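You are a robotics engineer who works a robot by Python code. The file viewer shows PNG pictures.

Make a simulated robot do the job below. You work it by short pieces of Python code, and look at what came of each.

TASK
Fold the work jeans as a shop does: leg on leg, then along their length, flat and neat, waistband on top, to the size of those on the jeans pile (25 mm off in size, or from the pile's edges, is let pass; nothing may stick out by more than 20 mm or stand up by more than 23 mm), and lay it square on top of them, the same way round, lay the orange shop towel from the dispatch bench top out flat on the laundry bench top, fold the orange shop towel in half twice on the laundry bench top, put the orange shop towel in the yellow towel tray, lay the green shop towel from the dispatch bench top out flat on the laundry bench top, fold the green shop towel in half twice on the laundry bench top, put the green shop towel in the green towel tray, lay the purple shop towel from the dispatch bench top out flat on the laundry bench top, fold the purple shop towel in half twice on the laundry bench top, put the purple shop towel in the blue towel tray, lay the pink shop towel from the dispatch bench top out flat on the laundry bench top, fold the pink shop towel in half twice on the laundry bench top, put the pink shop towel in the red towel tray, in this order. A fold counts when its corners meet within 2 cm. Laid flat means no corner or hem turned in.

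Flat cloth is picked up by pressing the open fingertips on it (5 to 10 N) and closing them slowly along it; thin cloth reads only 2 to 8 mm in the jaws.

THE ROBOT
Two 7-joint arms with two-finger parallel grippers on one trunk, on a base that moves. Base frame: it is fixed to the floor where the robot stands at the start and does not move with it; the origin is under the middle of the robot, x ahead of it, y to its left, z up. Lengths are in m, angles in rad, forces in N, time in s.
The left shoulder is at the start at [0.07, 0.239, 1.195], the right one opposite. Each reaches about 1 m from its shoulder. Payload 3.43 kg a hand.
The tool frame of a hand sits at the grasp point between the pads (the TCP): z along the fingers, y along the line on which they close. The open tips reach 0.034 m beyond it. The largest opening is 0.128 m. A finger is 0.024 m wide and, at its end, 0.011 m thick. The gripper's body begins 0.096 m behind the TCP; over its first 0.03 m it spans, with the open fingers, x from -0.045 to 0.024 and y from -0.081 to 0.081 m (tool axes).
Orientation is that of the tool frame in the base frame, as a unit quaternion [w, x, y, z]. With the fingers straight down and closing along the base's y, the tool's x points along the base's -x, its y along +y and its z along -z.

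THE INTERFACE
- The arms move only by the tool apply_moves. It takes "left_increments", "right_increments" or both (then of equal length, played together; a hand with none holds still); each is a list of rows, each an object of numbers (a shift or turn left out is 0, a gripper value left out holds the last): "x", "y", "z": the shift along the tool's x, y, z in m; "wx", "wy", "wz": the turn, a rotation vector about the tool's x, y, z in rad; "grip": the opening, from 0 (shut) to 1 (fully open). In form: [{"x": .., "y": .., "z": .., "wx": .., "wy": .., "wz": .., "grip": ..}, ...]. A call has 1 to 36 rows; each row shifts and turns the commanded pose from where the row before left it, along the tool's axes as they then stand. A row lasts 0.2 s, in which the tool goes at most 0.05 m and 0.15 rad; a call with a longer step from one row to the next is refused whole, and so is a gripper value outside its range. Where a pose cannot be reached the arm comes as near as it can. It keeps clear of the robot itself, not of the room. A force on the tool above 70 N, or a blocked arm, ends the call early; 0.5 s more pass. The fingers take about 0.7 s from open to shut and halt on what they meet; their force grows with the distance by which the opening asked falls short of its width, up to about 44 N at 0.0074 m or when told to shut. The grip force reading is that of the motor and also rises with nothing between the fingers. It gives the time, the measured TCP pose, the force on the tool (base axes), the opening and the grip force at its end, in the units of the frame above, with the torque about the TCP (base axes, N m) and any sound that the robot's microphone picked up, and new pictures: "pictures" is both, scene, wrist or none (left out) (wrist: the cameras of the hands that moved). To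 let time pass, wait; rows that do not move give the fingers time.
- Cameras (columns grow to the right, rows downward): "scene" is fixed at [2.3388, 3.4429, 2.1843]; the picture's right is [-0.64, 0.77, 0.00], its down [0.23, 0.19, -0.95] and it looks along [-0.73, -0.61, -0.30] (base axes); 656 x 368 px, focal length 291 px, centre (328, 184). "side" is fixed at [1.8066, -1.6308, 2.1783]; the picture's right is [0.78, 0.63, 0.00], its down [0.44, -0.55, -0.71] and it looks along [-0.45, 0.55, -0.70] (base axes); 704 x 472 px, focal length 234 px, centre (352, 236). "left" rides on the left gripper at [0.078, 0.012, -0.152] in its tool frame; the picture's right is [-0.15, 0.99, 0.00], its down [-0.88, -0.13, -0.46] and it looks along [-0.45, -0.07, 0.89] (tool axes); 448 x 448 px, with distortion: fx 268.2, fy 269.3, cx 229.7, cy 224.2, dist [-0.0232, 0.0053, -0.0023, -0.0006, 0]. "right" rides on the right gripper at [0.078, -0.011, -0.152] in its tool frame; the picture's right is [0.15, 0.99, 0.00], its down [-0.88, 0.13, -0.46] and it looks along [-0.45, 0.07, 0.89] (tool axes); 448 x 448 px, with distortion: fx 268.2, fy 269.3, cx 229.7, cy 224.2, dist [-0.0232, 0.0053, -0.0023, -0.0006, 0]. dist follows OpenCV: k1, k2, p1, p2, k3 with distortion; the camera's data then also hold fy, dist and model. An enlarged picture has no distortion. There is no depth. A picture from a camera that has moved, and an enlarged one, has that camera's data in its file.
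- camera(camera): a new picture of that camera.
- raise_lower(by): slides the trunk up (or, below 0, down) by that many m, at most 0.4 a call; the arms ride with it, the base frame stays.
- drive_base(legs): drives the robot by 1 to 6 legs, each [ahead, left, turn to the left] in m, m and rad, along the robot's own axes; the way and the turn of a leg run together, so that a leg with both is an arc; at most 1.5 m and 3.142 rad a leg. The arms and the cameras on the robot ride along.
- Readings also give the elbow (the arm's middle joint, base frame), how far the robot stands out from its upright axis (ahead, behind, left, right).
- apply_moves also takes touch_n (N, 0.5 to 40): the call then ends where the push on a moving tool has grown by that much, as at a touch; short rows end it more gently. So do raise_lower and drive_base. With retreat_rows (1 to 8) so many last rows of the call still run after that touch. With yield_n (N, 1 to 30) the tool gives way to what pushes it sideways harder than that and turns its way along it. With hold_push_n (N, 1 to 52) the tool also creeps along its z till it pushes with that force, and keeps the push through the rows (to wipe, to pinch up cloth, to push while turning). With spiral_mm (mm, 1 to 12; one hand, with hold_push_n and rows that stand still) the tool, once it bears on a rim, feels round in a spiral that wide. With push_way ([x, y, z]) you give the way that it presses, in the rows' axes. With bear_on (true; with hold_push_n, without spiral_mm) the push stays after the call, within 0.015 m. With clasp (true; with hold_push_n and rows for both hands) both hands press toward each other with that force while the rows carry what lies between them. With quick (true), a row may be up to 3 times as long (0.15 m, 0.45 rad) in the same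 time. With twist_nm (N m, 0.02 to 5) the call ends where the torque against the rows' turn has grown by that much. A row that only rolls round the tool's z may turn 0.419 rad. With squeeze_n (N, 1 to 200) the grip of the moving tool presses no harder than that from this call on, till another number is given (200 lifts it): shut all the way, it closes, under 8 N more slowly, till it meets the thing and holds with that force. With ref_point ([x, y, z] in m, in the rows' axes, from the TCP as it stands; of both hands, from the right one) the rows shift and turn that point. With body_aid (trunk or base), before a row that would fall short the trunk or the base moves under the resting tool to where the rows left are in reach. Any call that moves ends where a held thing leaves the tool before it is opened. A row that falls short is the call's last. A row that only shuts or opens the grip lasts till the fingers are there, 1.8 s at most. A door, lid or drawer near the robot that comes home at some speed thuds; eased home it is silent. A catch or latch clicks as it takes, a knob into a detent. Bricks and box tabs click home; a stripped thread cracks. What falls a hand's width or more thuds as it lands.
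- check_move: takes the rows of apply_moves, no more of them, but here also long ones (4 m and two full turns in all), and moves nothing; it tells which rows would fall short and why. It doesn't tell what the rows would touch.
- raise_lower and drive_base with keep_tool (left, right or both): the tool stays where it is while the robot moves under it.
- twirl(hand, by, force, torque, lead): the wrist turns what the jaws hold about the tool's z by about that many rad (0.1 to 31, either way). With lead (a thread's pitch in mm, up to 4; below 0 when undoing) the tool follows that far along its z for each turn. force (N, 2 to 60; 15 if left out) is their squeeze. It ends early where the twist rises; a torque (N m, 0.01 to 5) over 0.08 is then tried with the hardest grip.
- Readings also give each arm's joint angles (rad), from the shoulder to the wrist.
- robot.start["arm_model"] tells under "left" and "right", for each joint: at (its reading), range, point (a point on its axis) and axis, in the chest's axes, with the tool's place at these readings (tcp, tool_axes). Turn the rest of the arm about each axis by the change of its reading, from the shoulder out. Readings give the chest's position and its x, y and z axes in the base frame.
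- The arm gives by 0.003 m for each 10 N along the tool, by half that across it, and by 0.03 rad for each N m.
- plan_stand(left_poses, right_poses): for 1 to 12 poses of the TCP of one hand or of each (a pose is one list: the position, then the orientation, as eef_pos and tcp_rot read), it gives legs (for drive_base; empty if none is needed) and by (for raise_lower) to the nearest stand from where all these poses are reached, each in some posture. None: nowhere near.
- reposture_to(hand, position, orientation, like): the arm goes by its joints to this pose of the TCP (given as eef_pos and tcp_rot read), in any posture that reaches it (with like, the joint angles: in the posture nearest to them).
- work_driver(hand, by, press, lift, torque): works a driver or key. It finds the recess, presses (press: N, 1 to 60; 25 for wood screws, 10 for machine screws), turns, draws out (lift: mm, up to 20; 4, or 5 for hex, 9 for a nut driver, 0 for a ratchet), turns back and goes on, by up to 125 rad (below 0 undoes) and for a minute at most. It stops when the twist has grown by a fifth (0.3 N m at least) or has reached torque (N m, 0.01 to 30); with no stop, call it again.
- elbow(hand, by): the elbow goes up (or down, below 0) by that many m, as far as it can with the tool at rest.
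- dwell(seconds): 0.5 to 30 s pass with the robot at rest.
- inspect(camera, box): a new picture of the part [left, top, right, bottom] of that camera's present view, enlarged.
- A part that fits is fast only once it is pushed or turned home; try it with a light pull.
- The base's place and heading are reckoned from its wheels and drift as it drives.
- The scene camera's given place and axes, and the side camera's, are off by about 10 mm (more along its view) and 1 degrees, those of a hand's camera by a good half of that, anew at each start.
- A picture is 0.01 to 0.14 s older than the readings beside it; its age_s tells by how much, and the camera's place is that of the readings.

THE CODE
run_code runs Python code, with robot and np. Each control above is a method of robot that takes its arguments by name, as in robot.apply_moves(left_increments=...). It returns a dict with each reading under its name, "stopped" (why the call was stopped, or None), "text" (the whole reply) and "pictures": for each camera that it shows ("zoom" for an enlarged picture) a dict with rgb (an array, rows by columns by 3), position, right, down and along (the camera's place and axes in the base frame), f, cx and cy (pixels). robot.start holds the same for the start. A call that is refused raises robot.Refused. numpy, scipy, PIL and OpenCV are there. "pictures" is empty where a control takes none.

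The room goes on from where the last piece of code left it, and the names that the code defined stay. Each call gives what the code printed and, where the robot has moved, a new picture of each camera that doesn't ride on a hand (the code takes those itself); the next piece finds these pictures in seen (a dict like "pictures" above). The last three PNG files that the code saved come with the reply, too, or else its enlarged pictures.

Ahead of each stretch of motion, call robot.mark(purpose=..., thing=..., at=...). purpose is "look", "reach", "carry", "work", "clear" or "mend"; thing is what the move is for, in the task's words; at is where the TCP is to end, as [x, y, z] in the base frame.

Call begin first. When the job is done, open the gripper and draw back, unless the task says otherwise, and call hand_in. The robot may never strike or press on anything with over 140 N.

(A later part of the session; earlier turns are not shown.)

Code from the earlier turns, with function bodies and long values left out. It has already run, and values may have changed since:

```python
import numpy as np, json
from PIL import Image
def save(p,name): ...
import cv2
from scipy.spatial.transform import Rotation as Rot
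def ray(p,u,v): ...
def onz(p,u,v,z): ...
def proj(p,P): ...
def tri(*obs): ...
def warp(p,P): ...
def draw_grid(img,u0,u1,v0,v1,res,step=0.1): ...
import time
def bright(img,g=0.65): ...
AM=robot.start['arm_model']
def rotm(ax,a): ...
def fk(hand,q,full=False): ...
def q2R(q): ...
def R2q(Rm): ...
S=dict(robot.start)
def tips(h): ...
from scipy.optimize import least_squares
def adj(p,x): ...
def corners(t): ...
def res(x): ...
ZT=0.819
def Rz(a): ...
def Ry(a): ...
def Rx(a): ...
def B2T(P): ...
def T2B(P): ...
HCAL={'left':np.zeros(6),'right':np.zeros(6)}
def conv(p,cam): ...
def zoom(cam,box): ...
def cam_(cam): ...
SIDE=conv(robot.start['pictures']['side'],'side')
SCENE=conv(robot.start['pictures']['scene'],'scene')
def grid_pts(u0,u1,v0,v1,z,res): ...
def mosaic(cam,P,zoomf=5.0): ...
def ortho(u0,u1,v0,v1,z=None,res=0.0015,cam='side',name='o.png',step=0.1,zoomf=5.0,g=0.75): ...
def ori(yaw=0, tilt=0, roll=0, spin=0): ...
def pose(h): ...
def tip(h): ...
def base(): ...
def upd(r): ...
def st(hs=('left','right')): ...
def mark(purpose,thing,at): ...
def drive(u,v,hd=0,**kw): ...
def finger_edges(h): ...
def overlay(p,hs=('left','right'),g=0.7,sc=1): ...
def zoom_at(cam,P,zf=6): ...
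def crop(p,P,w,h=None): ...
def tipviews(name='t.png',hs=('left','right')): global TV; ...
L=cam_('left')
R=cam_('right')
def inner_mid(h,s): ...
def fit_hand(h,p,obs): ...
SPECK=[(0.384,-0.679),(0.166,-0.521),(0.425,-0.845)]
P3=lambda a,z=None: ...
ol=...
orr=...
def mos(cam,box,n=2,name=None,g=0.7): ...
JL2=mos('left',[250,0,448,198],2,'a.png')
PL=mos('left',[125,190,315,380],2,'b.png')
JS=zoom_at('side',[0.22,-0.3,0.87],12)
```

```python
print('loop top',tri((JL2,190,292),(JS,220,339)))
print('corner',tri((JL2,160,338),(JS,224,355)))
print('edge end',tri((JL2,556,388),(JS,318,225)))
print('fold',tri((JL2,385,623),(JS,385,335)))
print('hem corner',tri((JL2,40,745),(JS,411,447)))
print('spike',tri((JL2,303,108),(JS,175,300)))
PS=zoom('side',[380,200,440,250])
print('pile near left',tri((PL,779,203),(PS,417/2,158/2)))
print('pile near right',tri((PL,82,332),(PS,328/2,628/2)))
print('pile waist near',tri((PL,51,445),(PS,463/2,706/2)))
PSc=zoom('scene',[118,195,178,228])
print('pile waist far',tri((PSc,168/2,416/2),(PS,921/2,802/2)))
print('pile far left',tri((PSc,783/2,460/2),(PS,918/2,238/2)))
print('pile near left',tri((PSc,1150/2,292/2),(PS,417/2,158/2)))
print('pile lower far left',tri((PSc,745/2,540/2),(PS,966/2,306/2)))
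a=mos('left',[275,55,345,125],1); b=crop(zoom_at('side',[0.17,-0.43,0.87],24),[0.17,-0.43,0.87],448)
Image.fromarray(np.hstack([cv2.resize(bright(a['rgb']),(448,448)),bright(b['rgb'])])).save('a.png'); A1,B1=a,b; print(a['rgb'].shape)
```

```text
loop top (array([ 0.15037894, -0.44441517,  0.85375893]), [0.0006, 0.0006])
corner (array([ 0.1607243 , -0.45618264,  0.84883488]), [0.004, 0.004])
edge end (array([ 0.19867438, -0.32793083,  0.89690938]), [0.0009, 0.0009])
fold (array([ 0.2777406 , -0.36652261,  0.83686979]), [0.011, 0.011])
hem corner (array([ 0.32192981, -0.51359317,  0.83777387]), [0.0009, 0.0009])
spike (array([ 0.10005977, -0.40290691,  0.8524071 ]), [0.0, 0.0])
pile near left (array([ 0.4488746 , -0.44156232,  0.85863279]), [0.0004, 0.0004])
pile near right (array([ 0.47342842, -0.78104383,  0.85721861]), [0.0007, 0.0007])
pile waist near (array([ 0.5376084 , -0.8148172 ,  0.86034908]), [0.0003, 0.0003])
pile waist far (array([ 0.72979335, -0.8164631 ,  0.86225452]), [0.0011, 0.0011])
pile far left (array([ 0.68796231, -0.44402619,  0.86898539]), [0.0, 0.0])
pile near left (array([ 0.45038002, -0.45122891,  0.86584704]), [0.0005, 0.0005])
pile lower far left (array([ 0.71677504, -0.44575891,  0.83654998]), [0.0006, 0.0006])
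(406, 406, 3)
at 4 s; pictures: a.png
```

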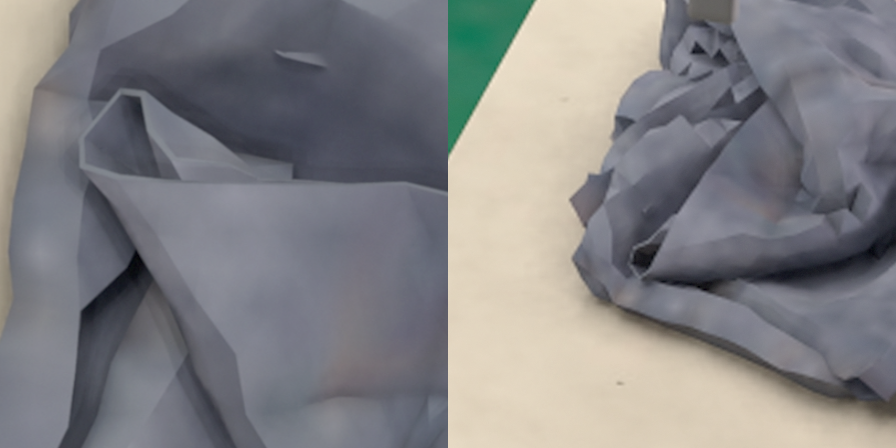

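```python
from scipy.interpolate import PchipInterpolator
from scipy.spatial.transform import Slerp
GR={'left':1.0,'right':1.0}
def plan(left=None,right=None,v=0.2,w=0.6,ease=True,minrows=1,start=None):
    # waypoints: (tip position or None, R or None, opening in m or None); both hands keep step by index
    W={h:list(x) for h,x in (('left',left),('right',right)) if x}
    n=max(len(x) for x in W.values()); K={}
    for h,x in W.items():
        if start and h in start: P,Rs,G=[np.array(start[h][0],float)],[start[h][1]],[GR[h]]
        else: P=[tip(h)];Rs=[pose(h)[1]];G=[GR[h]]
        x=x+[(None,None,None)]*(n-len(x))
        for wp in x:
            wp=tuple(wp)+(None,)*(3-len(wp))
            P.append(P[-1] if wp[0] is None else np.array(wp[0],float)); Rs.append(Rs[-1] if wp[1] is None else wp[1]); G.append(G[-1] if wp[2] is None else wp[2]/0.128)
        K[h]=(np.array(P),Rs,np.array(G))
    T=[0]
    for i in range(n):
        d=0.02
        for h,(P,Rs,G) in K.items():
            vv=v[i] if np.ndim(v) else v
            d=max(d,np.linalg.norm(P[i+1]-P[i])/vv,Rot.from_matrix(Rs[i].T@Rs[i+1]).magnitude()/w,abs(G[i+1]-G[i])*0.7)
        T.append(T[-1]+d)
    T=np.array(T); N=max(minrows,int(np.ceil(T[-1]/0.2)))+(1 if ease and T[-1]>0.5 else 0)
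    while True:
        if ease and N>=4:
            wt=np.ones(N); wt[0]=0.55; wt[-1]=0.45; s=np.r_[0,np.cumsum(wt)]/wt.sum()*T[-1]
        else: s=np.linspace(0,T[-1],N+1)
        s=np.clip(s,0,T[-1]); out={}; ok=True; path={}
        for h,(P,Rs,G) in K.items():
            p=PchipInterpolator(T,P)(s) if n>1 else P[0]+(s/T[-1])[:,None]*(P[1]-P[0])
            Rm=Slerp(T,Rot.from_matrix(np.array(Rs)))(s).as_matrix(); g=np.interp(s,T,G)
            c=p-0.034*Rm[:,:,2]; rows=[]; path[h]=(c,Rm)
            for i in range(N):
                d=Rm[i].T@(c[i+1]-c[i]); rv=Rot.from_matrix(Rm[i].T@Rm[i+1]).as_rotvec()
                if np.linalg.norm(d)>0.0495 or np.linalg.norm(rv)>0.148: ok=False
                row=dict(x=float(d[0]),y=float(d[1]),z=float(d[2]),wx=float(rv[0]),wy=float(rv[1]),wz=float(rv[2]))
                if abs(g[i+1]-g[i])>1e-6: row['grip']=float(np.clip(g[i+1],0,1))
                rows.append(row)
            out[h]=rows
        if ok: break
        N+=1
    global LASTPATH; LASTPATH=path
    return out
def chk(rows):
    # merges rows so that a long path fits one check
    kw={}
    for h,rs in rows.items():
        k=int(np.ceil(len(rs)/36)); m=[]
        for i in range(0,len(rs),k):
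            p=np.zeros(3);Rm=np.eye(3)
            for r in rs[i:i+k]:
                p=p+Rm@np.array([r.get(a,0) for a in 'xyz']); Rm=Rm@Rot.from_rotvec([r.get(a,0) for a in ('wx','wy','wz')]).as_matrix()
            rv=Rot.from_matrix(Rm).as_rotvec(); m.append(dict(x=float(p[0]),y=float(p[1]),z=float(p[2]),wx=float(rv[0]),wy=float(rv[1]),wz=float(rv[2])))
        kw[h+'_increments']=m
    return robot.check_move(**kw)
def run(rows,**kw):
    n=len(next(iter(rows.values()))); k=int(np.ceil(n/36)); m=int(np.ceil(n/k))
    for i in range(0,n,m):
        r=upd(robot.apply_moves(**{h+'_increments':rs[i:i+m] for h,rs in rows.items()},**kw))
        for h,rs in rows.items():
            for x in rs[i:i+m]:
                if 'grip' in x: GR[h]=x['grip']
        extra=[l for l in r['text'].split('\n') if l.split(':')[0] not in r and not l.startswith('at ')]
        if extra: print('\n'.join(extra))
        if r.get('stopped'): break
    return r
rows=plan(left=[([0.172,-0.435,0.95],ori(56),0.055)])
c=chk(rows); print(c)
```

```text
{'stopped': None, 'text': 'every row is in reach', 'every row is in reach': '', 'pictures': {}}
at 4 s; pictures: scene, side
```

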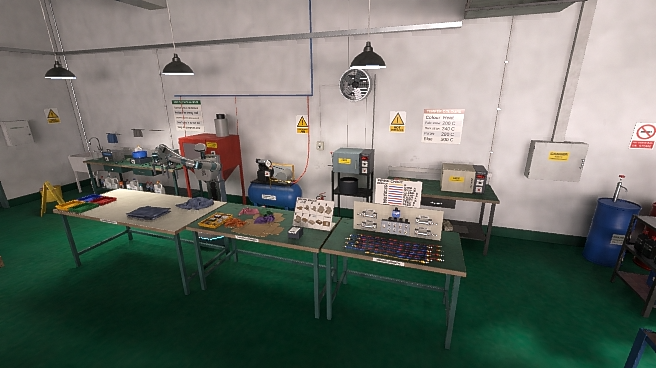

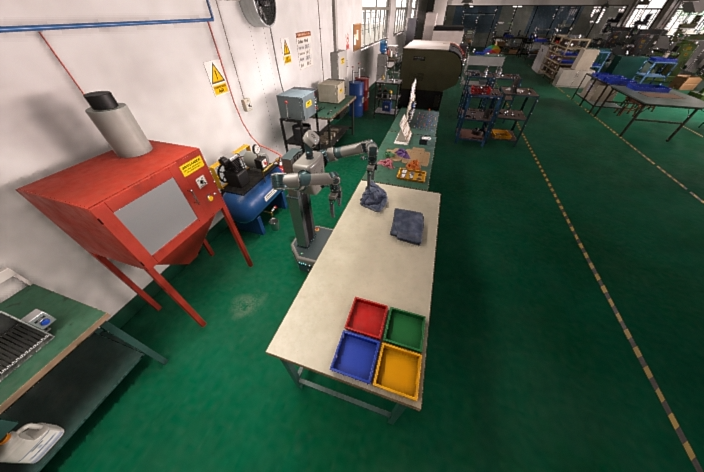

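```python
def ik(h,tp,Rm,q0,b=None,cz=None,it=60,qpref=None):
    b=base() if b is None else b; cz=S['chest position'][2] if cz is None else cz
    Rb=Rz(b[2]); P=Rb.T@(np.array(tp)-0.034*Rm[:,2]-np.array([b[0],b[1],cz]))-np.array([0.005,0,0]); A=Rb.T@Rm
    q=np.array(q0,float); rg=np.array(AM[h]['range']); mid=rg.mean(1); hr=(rg[:,1]-rg[:,0])/2
    for _ in range(it):
        p,a,pts,axs=fk(h,q,True); e=np.r_[P-p,0.3*Rot.from_matrix(A@a.T).as_rotvec()]
        J=np.vstack([np.cross(axs,p-pts).T,0.3*axs.T]); Jp=J.T@np.linalg.inv(J@J.T+1e-4*np.eye(6))
        x=(q-mid)/hr; g=-0.3*x**7
        dq=Jp@e+(np.eye(7)-Jp@J)@g*0.3
        dq*=min(1,0.3/(abs(dq).max()+1e-9)); q=np.clip(q+dq,rg[:,0]+0.03,rg[:,1]-0.03)
        if np.linalg.norm(e)<3e-4 and abs(dq).max()<3e-3: break
    p,a,pts,axs=fk(h,q,True)
    el=Rb@pts[3]+np.array([b[0],b[1],cz])
    return q,np.linalg.norm(P-p),Rot.from_matrix(A@a.T).magnitude(),el
def iktest(h,wps,b=None,cz=None,q=None,n=5):
    q=S[h+'_joint angles'] if q is None else q; prev=None
    for tp,Rm in wps:
        tp=np.array(tp,float)
        if prev is not None:
            sl=Slerp([0,1],Rot.from_matrix([prev[1],Rm]))
            for s in np.linspace(0,1,n+1)[1:-1]: q=ik(h,prev[0]+s*(tp-prev[0]),sl(s).as_matrix(),q,b,cz,it=15)[0]
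        q,ep,er,el=ik(h,tp,Rm,q,b,cz); prev=(tp,Rm)
        print(h,np.round(tp,2),'err %.3f %.2f'%(ep,er),np.round(q,2),'elb',np.round(el,2))
    return q
mark('reach','work jeans',[0.172,-0.435,0.88])
t0=time.time(); r=run(rows); print(time.time()-t0); st(['left'])
H1=mos('left',[100,80,370,350],2,'a.png')
```

```text
3.6848690509796143
left tip [ 0.173 -0.435  0.951] z [-0.    0.01 -1.  ] y [-0.83  0.56  0.01] F [-0.1  0.1  0.8] open 0.055 gf 0.1 q [1.7, 0.55, -1.66, 2.01, -1.49, 1.5, -0.72] elb [ 0.09 -0.1   1.24]
base [-0.355 -0.544  0.009] chest z 1.196 t 6.9
at 7 s; pictures: scene, side, a.png
```

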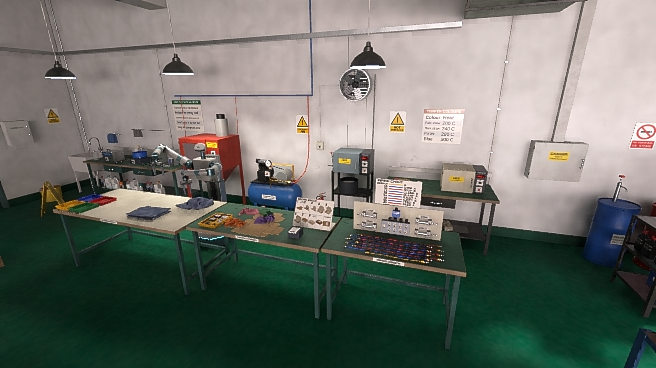

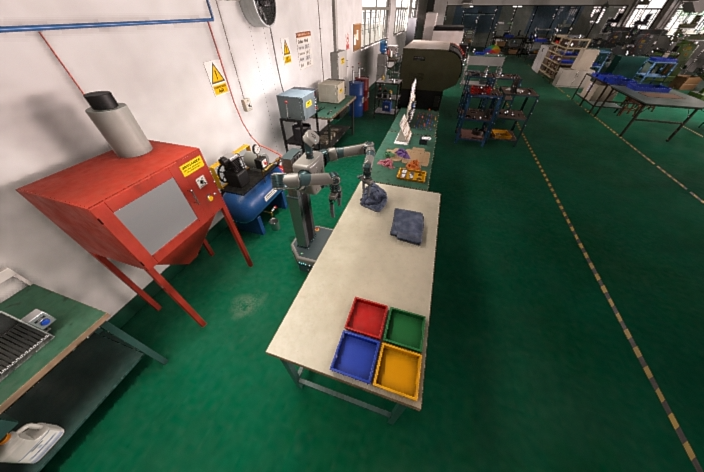

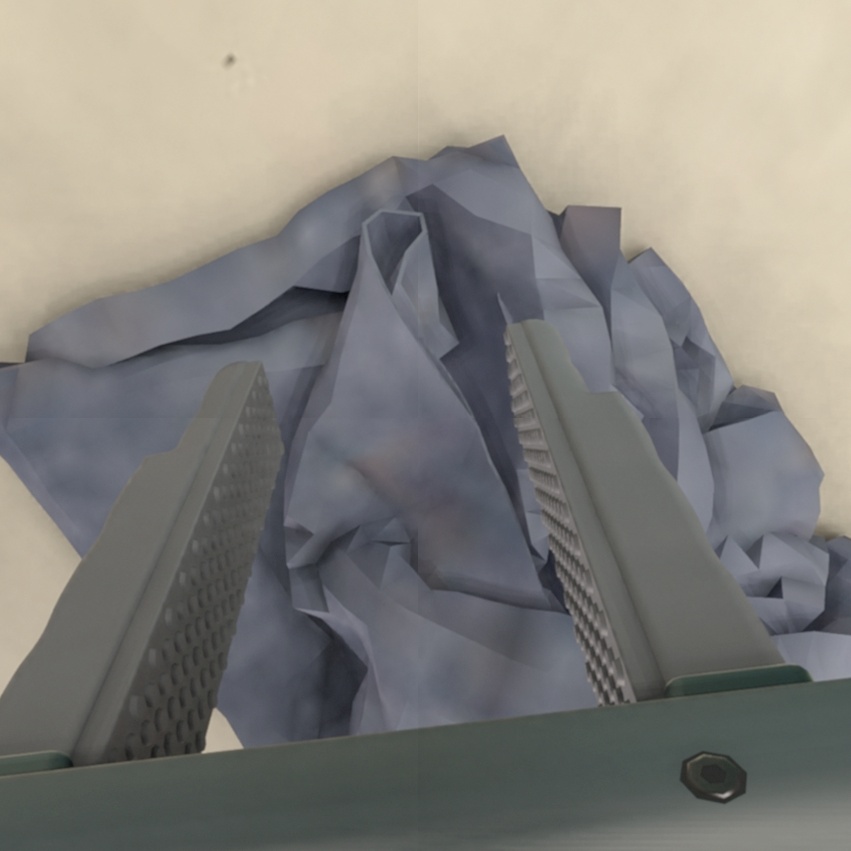

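```python
def land(p,tp,Rm,op,im=None,col=(255,0,0),g=0.7):
    im=bright(p['rgb'],g).copy() if im is None else im
    for s in (-1,1):
        c=[np.array(tp)+Rm@np.array([x,s*(op/2+y),0]) for x,y in ((-.012,0),(.012,0),(.012,.011),(-.012,.011))]
        cv2.polylines(im,[(proj(p,np.array(c))*16).astype(np.int32)],True,col,1,cv2.LINE_AA,4)
    return im
print(tri((H1,370,222),(JL2,160,338)),tri((H1,420,213),(JL2,193,292)),tri((H1,458,343),(JL2,297,340)),tri((H1,298,562),(JL2,318,580)),tri((H1,500,297),(JL2,290,267)),tri((H1,345,293),(JL2,195,402)))
im=land(H1,[0.167,-0.433,0.84],ori(56),0.045)
Image.fromarray(im[100:500,200:600]).resize((800,800)).save('a.png')
q=iktest('left',[([0.17,-0.435,0.84],ori(56)),([0.2,-0.5,1.1],ori(30,20)),([0.22,-0.6,1.4],ori(-10,60)),([0.22,-0.65,1.65],ori(-20,90))])
q=iktest('left',[([0.22,-0.65,1.915],ori(-20,90)),([0.22,-0.65,2.05],ori(-20,100))],q=q,cz=1.46)
```

```text
(array([ 0.16489525, -0.45345976,  0.84563365]), [0.001, 0.001]) (array([ 0.15068396, -0.44373901,  0.85263426]), [0.0009, 0.0009]) (array([ 0.17260556, -0.39981927,  0.83994556]), [0.0006, 0.0006]) (array([ 0.25333047, -0.40065626,  0.89319672]), [0.0069, 0.0069]) (array([ 0.14822909, -0.40855854,  0.85985901]), [0.0007, 0.0007]) (array([ 0.18892793, -0.44079125,  0.84279635]), [0.0003, 0.0003])
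left [ 0.17 -0.44  0.84] err 0.000 0.00 [ 1.53  0.53 -1.77  1.97 -1.69  1.39 -0.71] elb [ 0.09 -0.11  1.18]
left [ 0.2 -0.5  1.1] err 0.000 0.00 [ 2.08  0.27 -1.74  1.91 -1.41  1.57 -1.04] elb [ 0.08 -0.21  1.4 ]
left [ 0.22 -0.6   1.4 ] err 0.000 0.00 [ 2.44  0.26 -1.55  1.89 -1.74  1.44 -1.61] elb [-0.02 -0.22  1.52]
left [ 0.22 -0.65  1.65] err 0.000 0.00 [ 2.54  0.22 -1.44  1.62 -2.07  1.23 -1.81] elb [-0.06 -0.24  1.55]
left [ 0.22 -0.65  1.92] err 0.000 0.00 [ 2.54  0.22 -1.43  1.62 -2.07  1.24 -1.81] elb [-0.05 -0.24  1.81]
left [ 0.22 -0.65  2.05] err 0.000 0.00 [ 2.59  0.14 -1.37  1.29 -2.13  1.12 -2.  ] elb [-0.07 -0.27  1.83]
at 7 s; pictures: a.png
```

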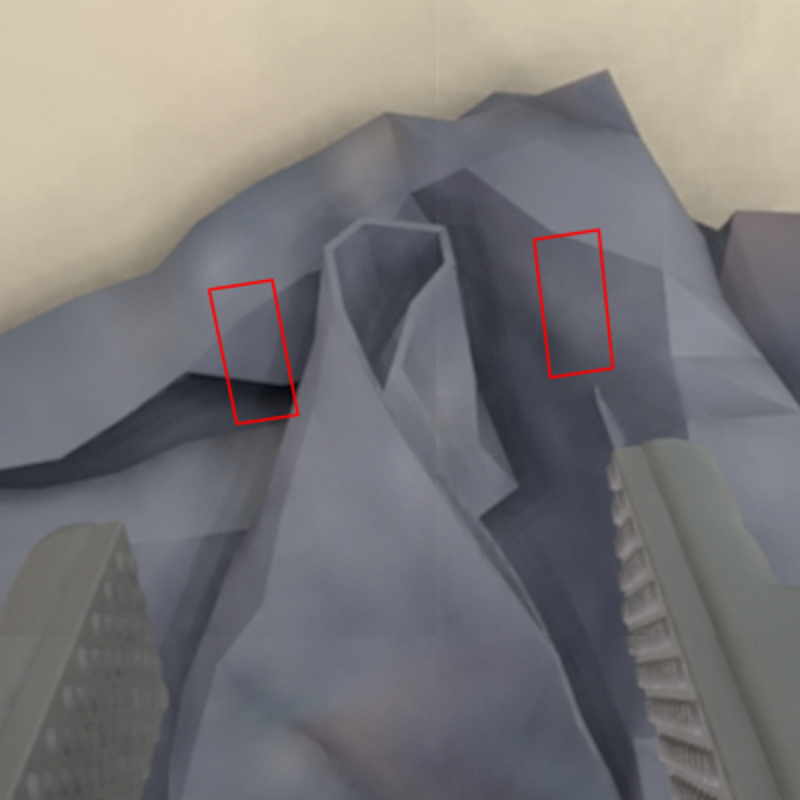

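```python
def grip(left=None,right=None,n=1,**kw):
    rows={}
    for h,o in (('left',left),('right',right)):
        if o is not None:
            g=np.linspace(GR[h],o/0.128,n+1)[1:]; rows[h]=[dict(grip=float(np.clip(x,0,1))) for x in g]
    return run(rows,**kw)
mark('reach','work jeans',[0.176,-0.424,0.878])
r=run(plan(left=[([0.176,-0.424,0.844],ori(56),0.05)],v=0.12)); st(['left'])
r=grip(left=0,n=5); st(['left'])
mark('work','work jeans',[0.176,-0.424,0.98])
r=run(plan(left=[([0.176,-0.424,0.95],)],v=0.15)); st(['left'])
H1=mos('left',[100,80,370,350],2,'a.png')
p=zoom_at('side',tip('left'),9); Image.fromarray(bright(p['rgb'])).save('b.png')
```

```text
left tip [ 0.174 -0.425  0.846] z [-0.   -0.01 -1.  ] y [-0.83  0.56 -0.01] F [ 0.8 -0.2 -0.4] open 0.05 gf 0.1 q [1.54, 0.57, -1.76, 2.0, -1.68, 1.38, -0.73] elb [ 0.09 -0.1   1.18]
base [-0.355 -0.544  0.009] chest z 1.1958 t 8.6
left tip [ 0.174 -0.425  0.846] z [-0.   -0.01 -1.  ] y [-0.83  0.55 -0.  ] F [ 1.3 -0.  -0.3] open 0.0038 gf 43.8 q [1.54, 0.56, -1.76, 2.0, -1.68, 1.39, -0.72] elb [ 0.09 -0.1   1.18]
base [-0.355 -0.544  0.009] chest z 1.1958 t 24.8
left tip [ 0.176 -0.424  0.95 ] z [-0.   -0.01 -1.  ] y [-0.83  0.56 -0.  ] F [ 0.3  1.  -1.4] open 0.0039 gf 44.1 q [1.71, 0.58, -1.67, 2.01, -1.47, 1.49, -0.75] elb [ 0.09 -0.1   1.24]
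base [-0.355 -0.544  0.009] chest z 1.19 t 26.4
at 26 s; pictures: scene, side, a.png, b.png
```

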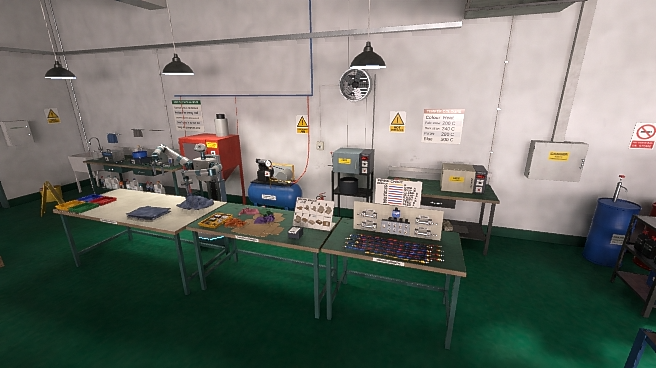

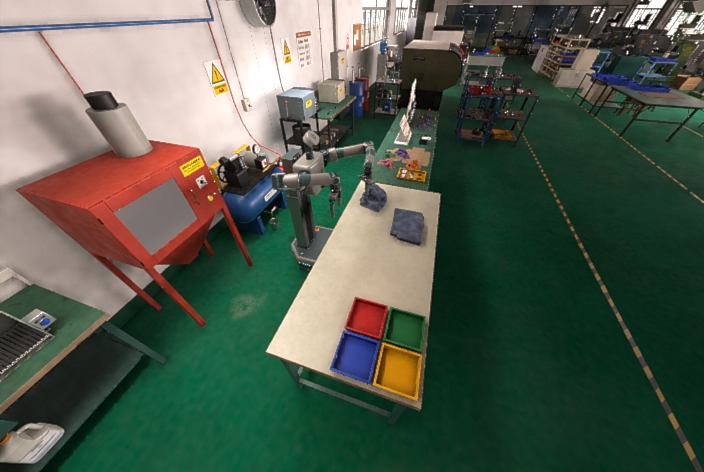

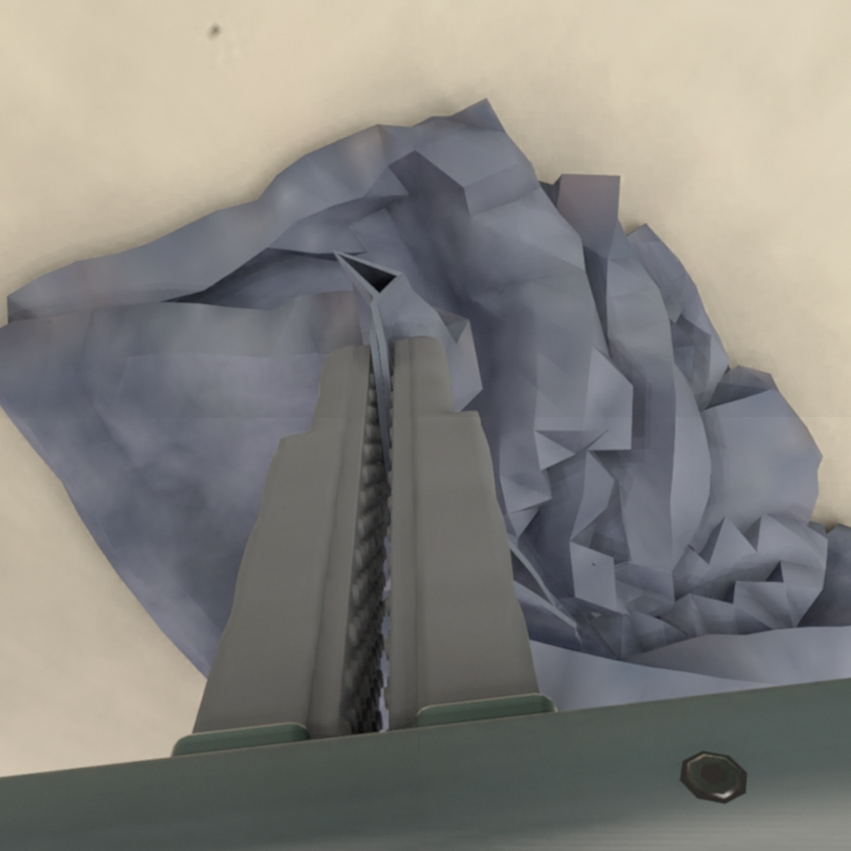

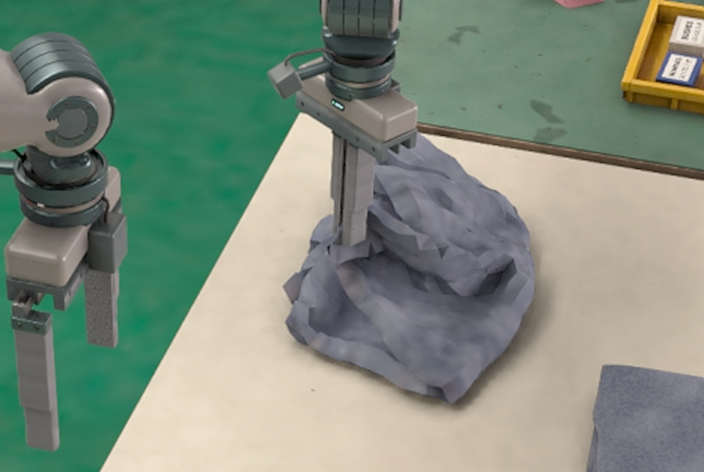

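```python
mark('work','work jeans',[0.2,-0.6,1.92])
rows=plan(left=[([0.2,-0.45,1.15],ori(30,20)),([0.22,-0.52,1.42],ori(-5,60)),([0.22,-0.6,1.66],ori(-20,90))],v=0.22)
print(chk(rows)['text'])
t0=time.time(); r=run(rows); st(['left'])
if not r['stopped']:
    r=upd(robot.raise_lower(by=0.26)); st()
print(time.time()-t0)
def view(cam,P,zf,name,sc=1,g=0.7):
    p=zoom_at(cam,P,zf); im=bright(p['rgb'],g)
    if sc!=1: im=cv2.resize(im,None,fx=sc,fy=sc,interpolation=cv2.INTER_CUBIC)
    if name: Image.fromarray(im).save(name)
    return p
def tall(cam,P0,P1,wid=0.45,n=2,name=None,g=0.7):
    # sharp picture of the space between two points
    b={'side':SIDE,'scene':SCENE}[cam]; H,W=b['rgb'].shape[:2]
    uv=proj(b,np.array([P0,P1])); d=np.linalg.norm(np.mean([P0,P1],0)-b['position']); m=wid/2/d*b['f']
    x0,y0=np.maximum(uv.min(0)-m,0); x1,y1=np.minimum(uv.max(0)+m,[W,H]); s=min(6.,900/max(y1-y0,x1-x0)) if n==2 else n
    v=dict(position=b['position'],right=b['right'],down=b['down'],along=b['along'],f=b['f']*s,cx=(b['cx']-x0)*s,cy=(b['cy']-y0)*s)
    U,V=np.meshgrid(np.arange(int((x1-x0)*s))+0.5,np.arange(int((y1-y0)*s))+0.5)
    P=v['position']+((U-v['cx'])/v['f'])[...,None]*v['right']+((V-v['cy'])/v['f'])[...,None]*v['down']+v['along']
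    v['rgb']=mosaic(cam,P,min(s,6))
    if name: Image.fromarray(bright(v['rgb'],g)).save(name)
    return v
V1=tall('side',tip('left'),[0.2,-0.4,0.82],0.7,name='a.png'); V2=tall('scene',tip('left'),[0.2,-0.4,0.82],0.7,name='b.png')
```

```text
every row is in reach
left tip [ 0.217 -0.599  1.66 ] z [ 0.94 -0.34 -0.01] y [ 0.34  0.94 -0.  ] F [-0.5 -1.4 -5.3] open 0.0039 gf 44.1 q [2.49, 0.33, -1.32, 1.68, -2.06, 1.3, -1.91] elb [-0.04 -0.19  1.53]
base [-0.355 -0.544  0.009] chest z 1.1943 t 31.8
left tip [ 0.218 -0.598  1.922] z [ 0.94 -0.34  0.  ] y [0.34 0.94 0.  ] F [-0.2  0.3 -6.6] open 0.0039 gf 44.1 q [2.49, 0.34, -1.33, 1.68, -2.07, 1.3, -1.9] elb [-0.04 -0.19  1.79]
right tip [ 0.084 -0.961  1.385] z [-0.  0. -1.] y [-0.  1.  0.] F [-0.6  0.   0. ] open 0.1281 gf 0.1 q [-0.18, 2.13, 0.38, 2.08, -1.0, 1.44, -2.51] elb [-0.21 -1.14  1.69]
base [-0.355 -0.544  0.009] chest z 1.4545 t 35.6
109.10708999633789
at 37 s; pictures: scene, side, a.png, b.png
```

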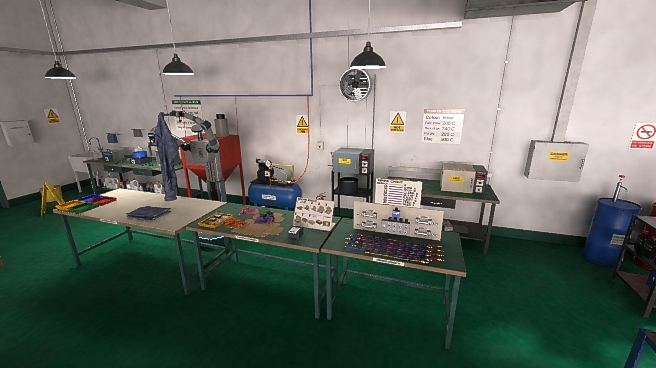

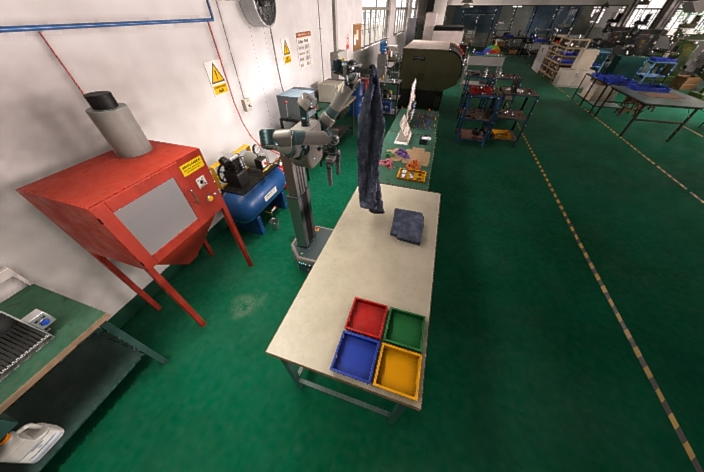

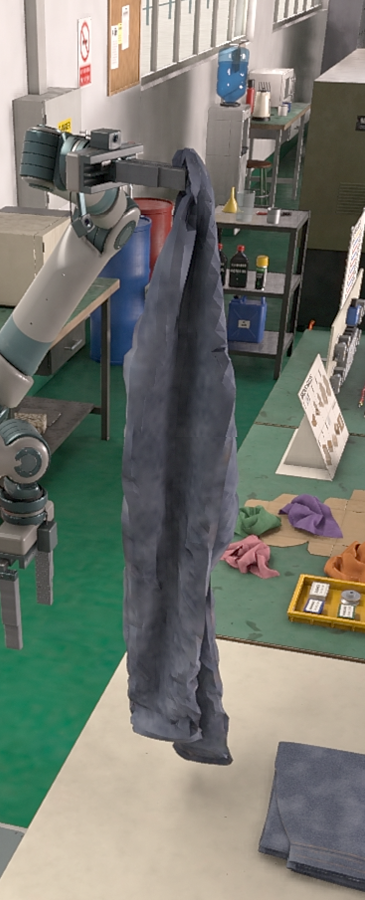

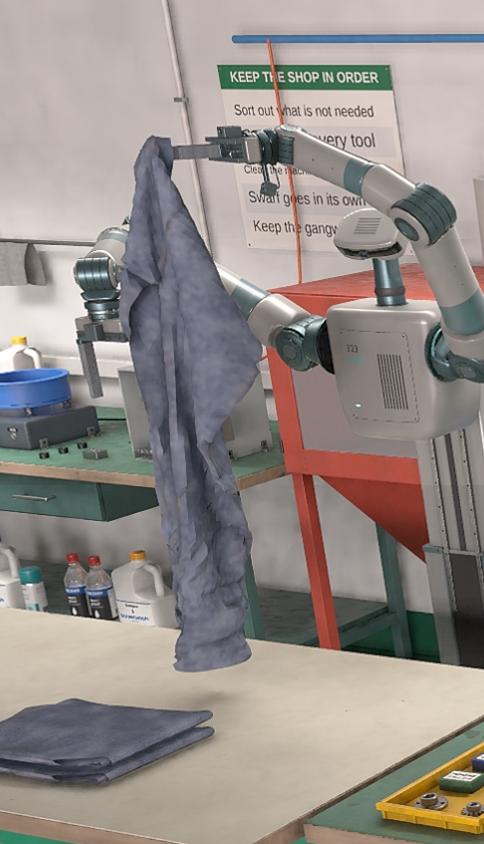

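```python
V1=tall('side',[0.22,-0.6,1.85],[0.22,-0.6,1.45],0.4,n=9,name='a.png',g=0.5); V2=tall('scene',[0.22,-0.6,1.85],[0.22,-0.6,1.35],0.4,n=14,name='b.png',g=0.6)
L=cam_('left');R=cam_('right')
Image.fromarray(bright(np.hstack([L['rgb'],R['rgb']]))).save('c.png')
```

```text
at 42 s; pictures: a.png, b.png, c.png
```

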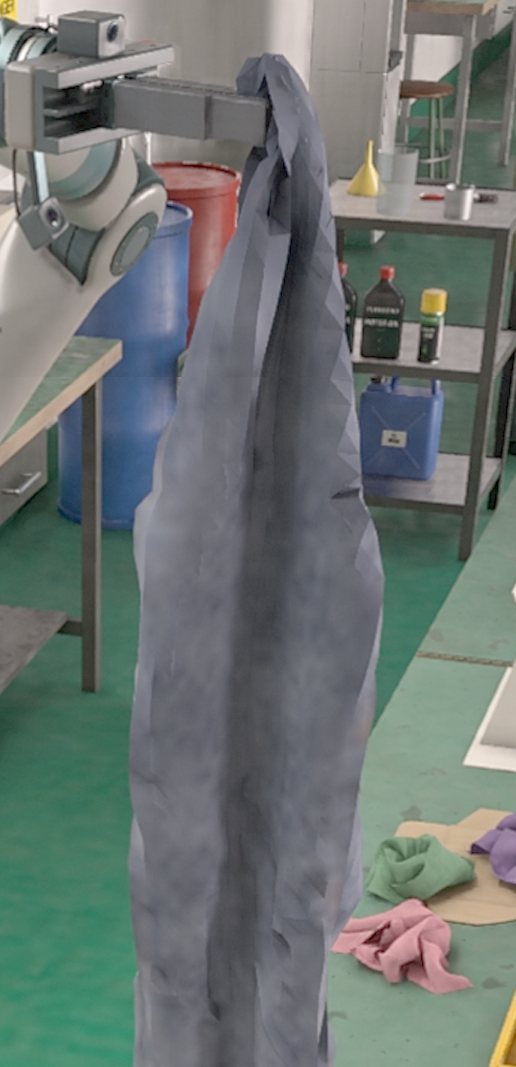

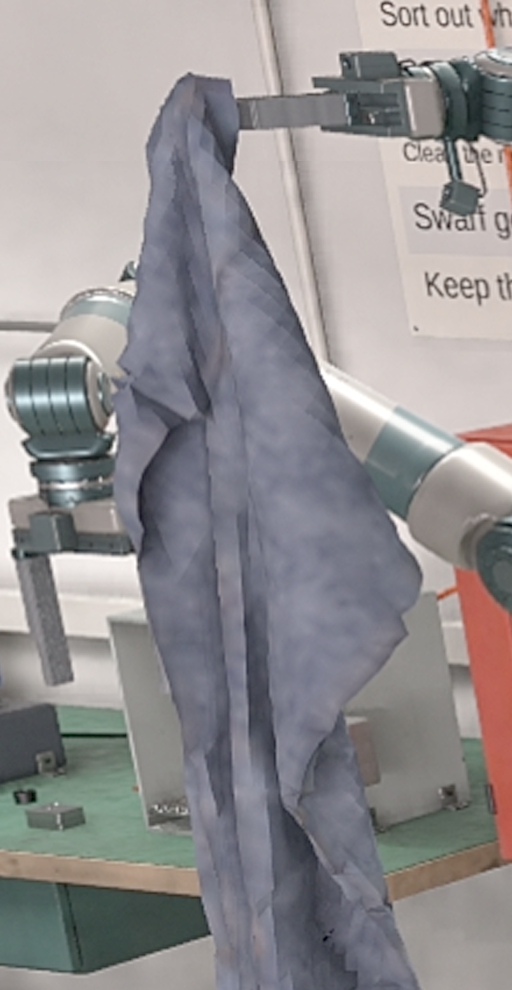

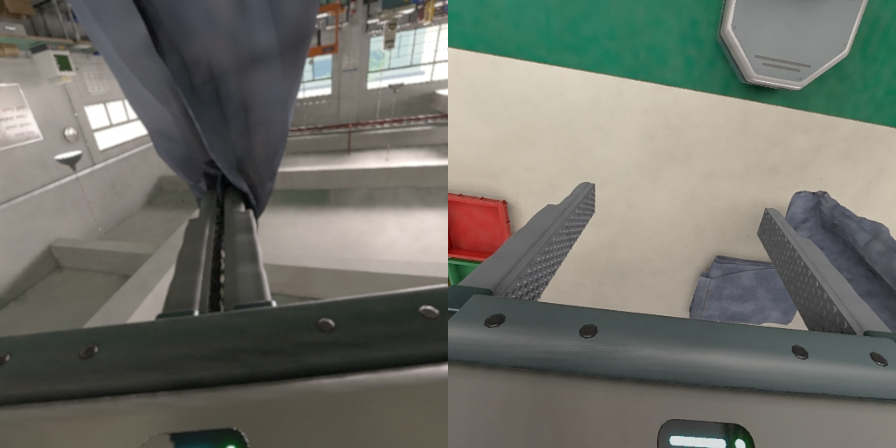

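```python
V3=tall('side',[0.22,-0.6,1.4],[0.22,-0.6,0.95],0.4,n=11,name='a.png',g=0.5); V4=tall('scene',[0.22,-0.6,1.4],[0.22,-0.6,0.95],0.4,n=14,name='b.png',g=0.6)
H2=mos('right',[300,160,448,320],1,'c.png',g=0.6)
print(SIDE['position'],SCENE['position'])
```

```text
[ 0.60552857 -2.20351948  2.18440577] [2.87284139 2.35018752 2.18249638]
at 46 s; pictures: a.png, b.png, c.png
```

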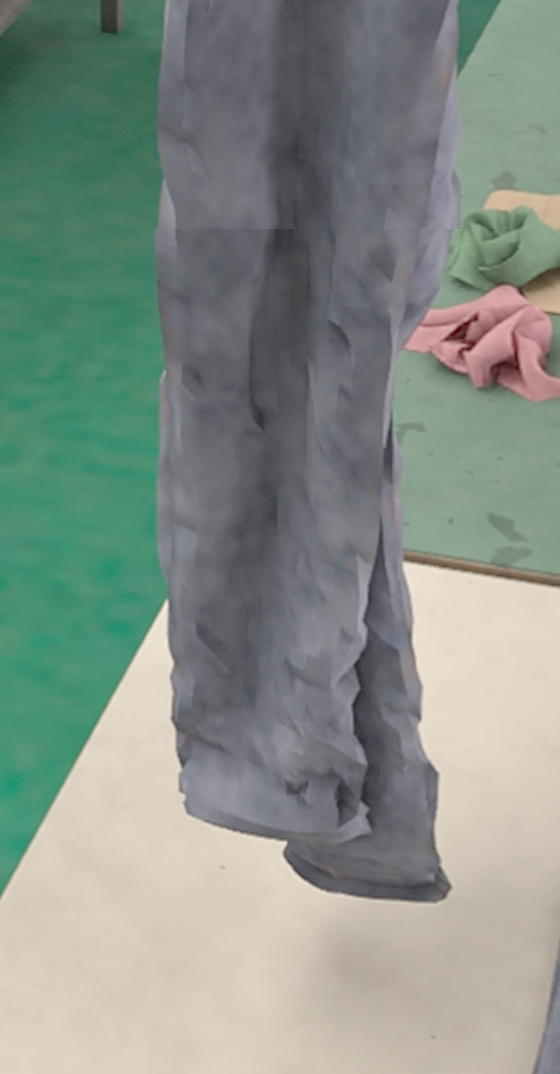

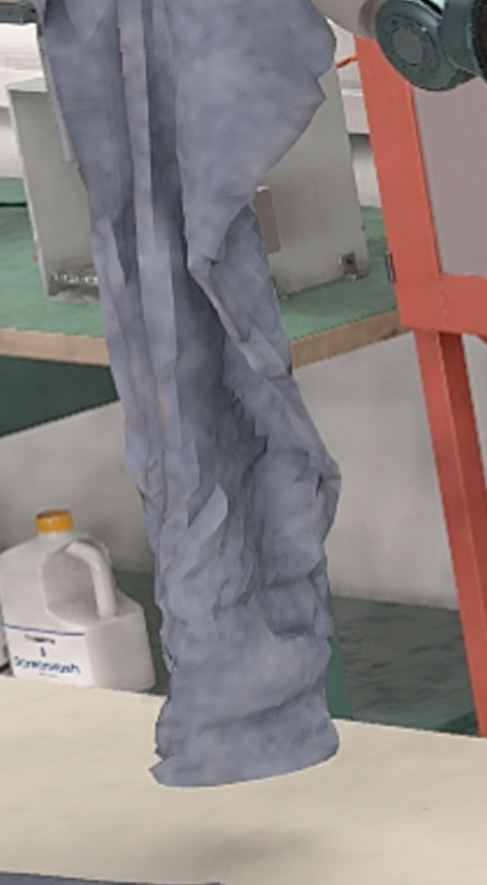

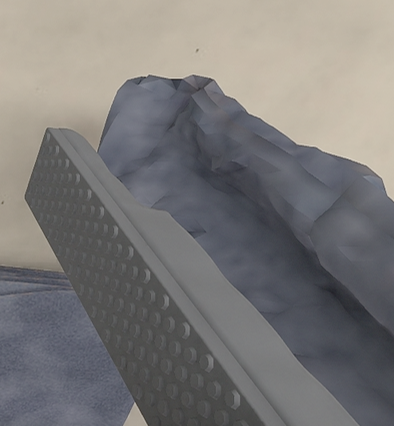

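```python
def onplane(p,u,v,P0,n):
    o,d=ray(p,u,v); n=np.array(n,float); return o+d*((np.array(P0)-o)@n)/(d@n)
n=SCENE['position']-tip('left'); n[2]=0
for a in [(200,115),(345,440),(420,590),(405,635),(285,795),(120,380)]:
    P=onplane(V2,*a,tip('left'),n); print(a,np.round(P,3),round(np.linalg.norm(P-tip('left')),3))
print(np.round(onplane(V4,240,780,tip('left'),n),3))
for a in [(270,835),(370,895)]: print(np.round(onplane(V3,*a,tip('left'),[0,1,0]),3))
iktest('left',[(tip('left'),ori(-20,90)),([0.22,-0.5,1.9],ori(30,90)),([0.22,-0.4,1.9],ori(60,90)),([0.22,-0.3,1.9],ori(80,90))])
iktest('left',[(tip('left'),ori(-20,90)),([0.22,-0.6,1.9],ori(-70,90)),([0.2,-0.6,1.9],ori(-110,90)),([0.15,-0.6,1.9],ori(-140,90))])
iktest('left',[(tip('left'),ori(-20,90)),([0.2,-0.6,1.8],ori(-20,50)),([0.15,-0.6,1.7],ori(-20,30))]);
```

```text
(200, 115) [ 0.213 -0.593  1.921] 0.006
(345, 440) [ 0.165 -0.55   1.646] 0.285
(420, 590) [ 0.138 -0.525  1.512] 0.424
(405, 635) [ 0.151 -0.537  1.474] 0.457
(285, 795) [ 0.235 -0.613  1.345] 0.577
(120, 380) [ 0.283 -0.656  1.71 ] 0.229
[ 0.258 -0.634  0.87 ]
[ 0.223 -0.598  0.923]
[ 0.308 -0.598  0.882]
left [ 0.22 -0.6   1.92] err 0.000 0.00 [ 2.48  0.32 -1.33  1.66 -2.07  1.29 -1.91] elb [-0.04 -0.19  1.79]
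left [ 0.22 -0.5   1.9 ] err 0.000 0.00 [ 2.74  0.04 -1.78  1.45 -1.98  1.83 -1.64] elb [-0.12 -0.32  1.85]
left [ 0.22 -0.4   1.9 ] err 0.000 0.00 [ 2.78 -0.1  -2.17  1.21 -1.84  1.98 -1.65] elb [-0.13 -0.37  1.85]
left [ 0.22 -0.3   1.9 ] err 0.013 0.05 [ 2.74 -0.12 -2.47  1.08 -1.78  1.98 -1.69] elb [-0.1  -0.37  1.83]
left [ 0.22 -0.6   1.92] err 0.000 0.00 [ 2.48  0.32 -1.33  1.66 -2.07  1.29 -1.91] elb [-0.04 -0.19  1.79]
left [ 0.22 -0.6   1.9 ] err 0.000 0.00 [ 1.92  0.37 -0.72  1.49 -1.46  0.97 -2.94] elb [ 0.08 -0.16  1.62]
left [ 0.2 -0.6  1.9] err 0.000 0.61 [ 1.88 -0.14  0.2   0.8  -1.49  1.77 -2.97] elb [ 0.1  -0.35  1.62]
left [ 0.15 -0.6   1.9 ] err 0.008 0.78 [ 2.   -0.24  0.46  0.37 -1.35  1.98 -2.97] elb [ 0.08 -0.39  1.66]
left [ 0.22 -0.6   1.92] err 0.000 0.00 [ 2.48  0.32 -1.33  1.66 -2.07  1.29 -1.91] elb [-0.04 -0.19  1.79]
left [ 0.2 -0.6  1.8] err 0.000 0.00 [ 2.47  0.2  -1.31  1.37 -1.46  1.6  -2.19] elb [-0.03 -0.24  1.79]
left [ 0.15 -0.6   1.7 ] err 0.000 0.00 [ 2.46  0.19 -1.41  1.43 -1.16  1.68 -2.12] elb [-0.03 -0.25  1.79]
at 46 s; pictures: none, as the robot has not moved
```

```python
iktest('right',[(tip('right'),ori(0)),([0.1,-0.75,1.5],ori(50,75)),([0.22,-0.48,1.5],ori(60,80))])
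rows=plan(left=[([0.28,-0.42,1.92],ori(40,90))],right=[([0.11,-0.74,1.5],ori(55,75),0.07)],v=0.12,w=0.4)
print(chk(rows)['text'],len(rows['left']))
```

```text
right [ 0.08 -0.96  1.38] err 0.000 0.00 [-0.21  2.11  0.42  2.07 -1.03  1.46 -2.49] elb [-0.21 -1.14  1.67]
right [ 0.1  -0.75  1.5 ] err 0.040 0.08 [ 0.07  1.5   0.46  2.48 -1.45  0.63 -2.84] elb [-0.25 -1.21  1.44]
right [ 0.22 -0.48  1.5 ] err 0.017 0.03 [-1.12  2.41  1.35  2.28 -2.76  0.45 -1.59] elb [ 0.02 -1.04  1.6 ]
every row is in reach 21
at 46 s; pictures: scene, side
```

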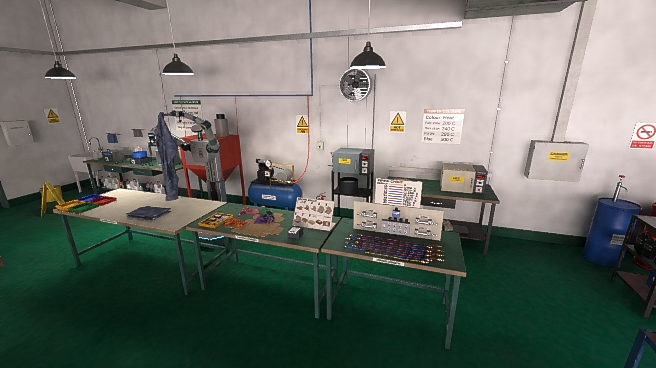

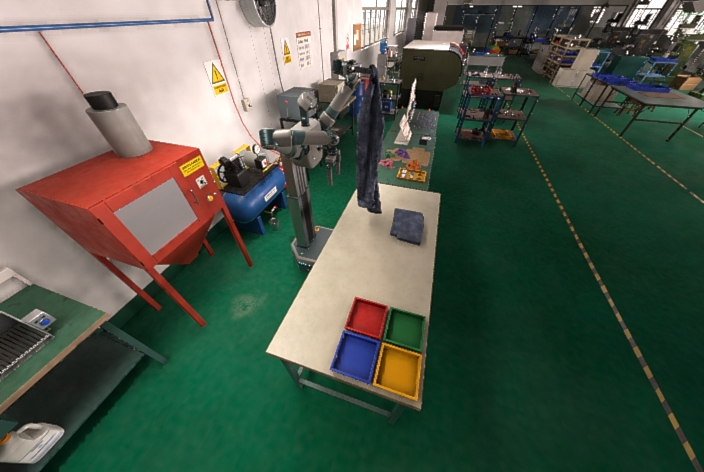

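```python
rows=plan(left=[([0.28,-0.40,1.92],ori(40,90))],right=[([0.14,-0.69,1.52],ori(55,68),0.07)],v=0.12,w=0.4)
c=chk(rows)['text']; print(c)
if c.startswith('every'):
    mark('reach','work jeans',[0.14,-0.69,1.52]); t0=time.time(); r=run(rows); print(time.time()-t0); st()
    H2=mos('right',[60,0,400,340],2,'a.png',g=0.55)
    V1=tall('side',[0.28,-0.4,1.85],[0.28,-0.4,1.4],0.5,n=8,name='b.png',g=0.5); V2=tall('scene',[0.28,-0.4,1.85],[0.28,-0.4,1.35],0.5,n=10,name='c.png',g=0.6)
```

```text
every row is in reach
57.59904718399048
left tip [ 0.279 -0.4    1.919] z [ 0.77  0.64 -0.  ] y [-0.64  0.77  0.  ] F [-0.3 -1.  -7.9] open 0.0039 gf 44.2 q [2.62, 0.14, -1.77, 1.35, -2.19, 1.9, -1.79] elb [-0.07 -0.27  1.83]
right tip [ 0.136 -0.688  1.523] z [ 0.53  0.76 -0.37] y [-0.82  0.57  0.  ] F [-0.4  0.1  0.3] open 0.07 gf 0.0 q [-0.32, 1.95, 0.74, 2.43, -1.29, 0.37, -2.87] elb [-0.2  -1.17  1.62]
base [-0.355 -0.544  0.009] chest z 1.455 t 51.2
at 54 s; pictures: scene, side, a.png, b.png, c.png
```

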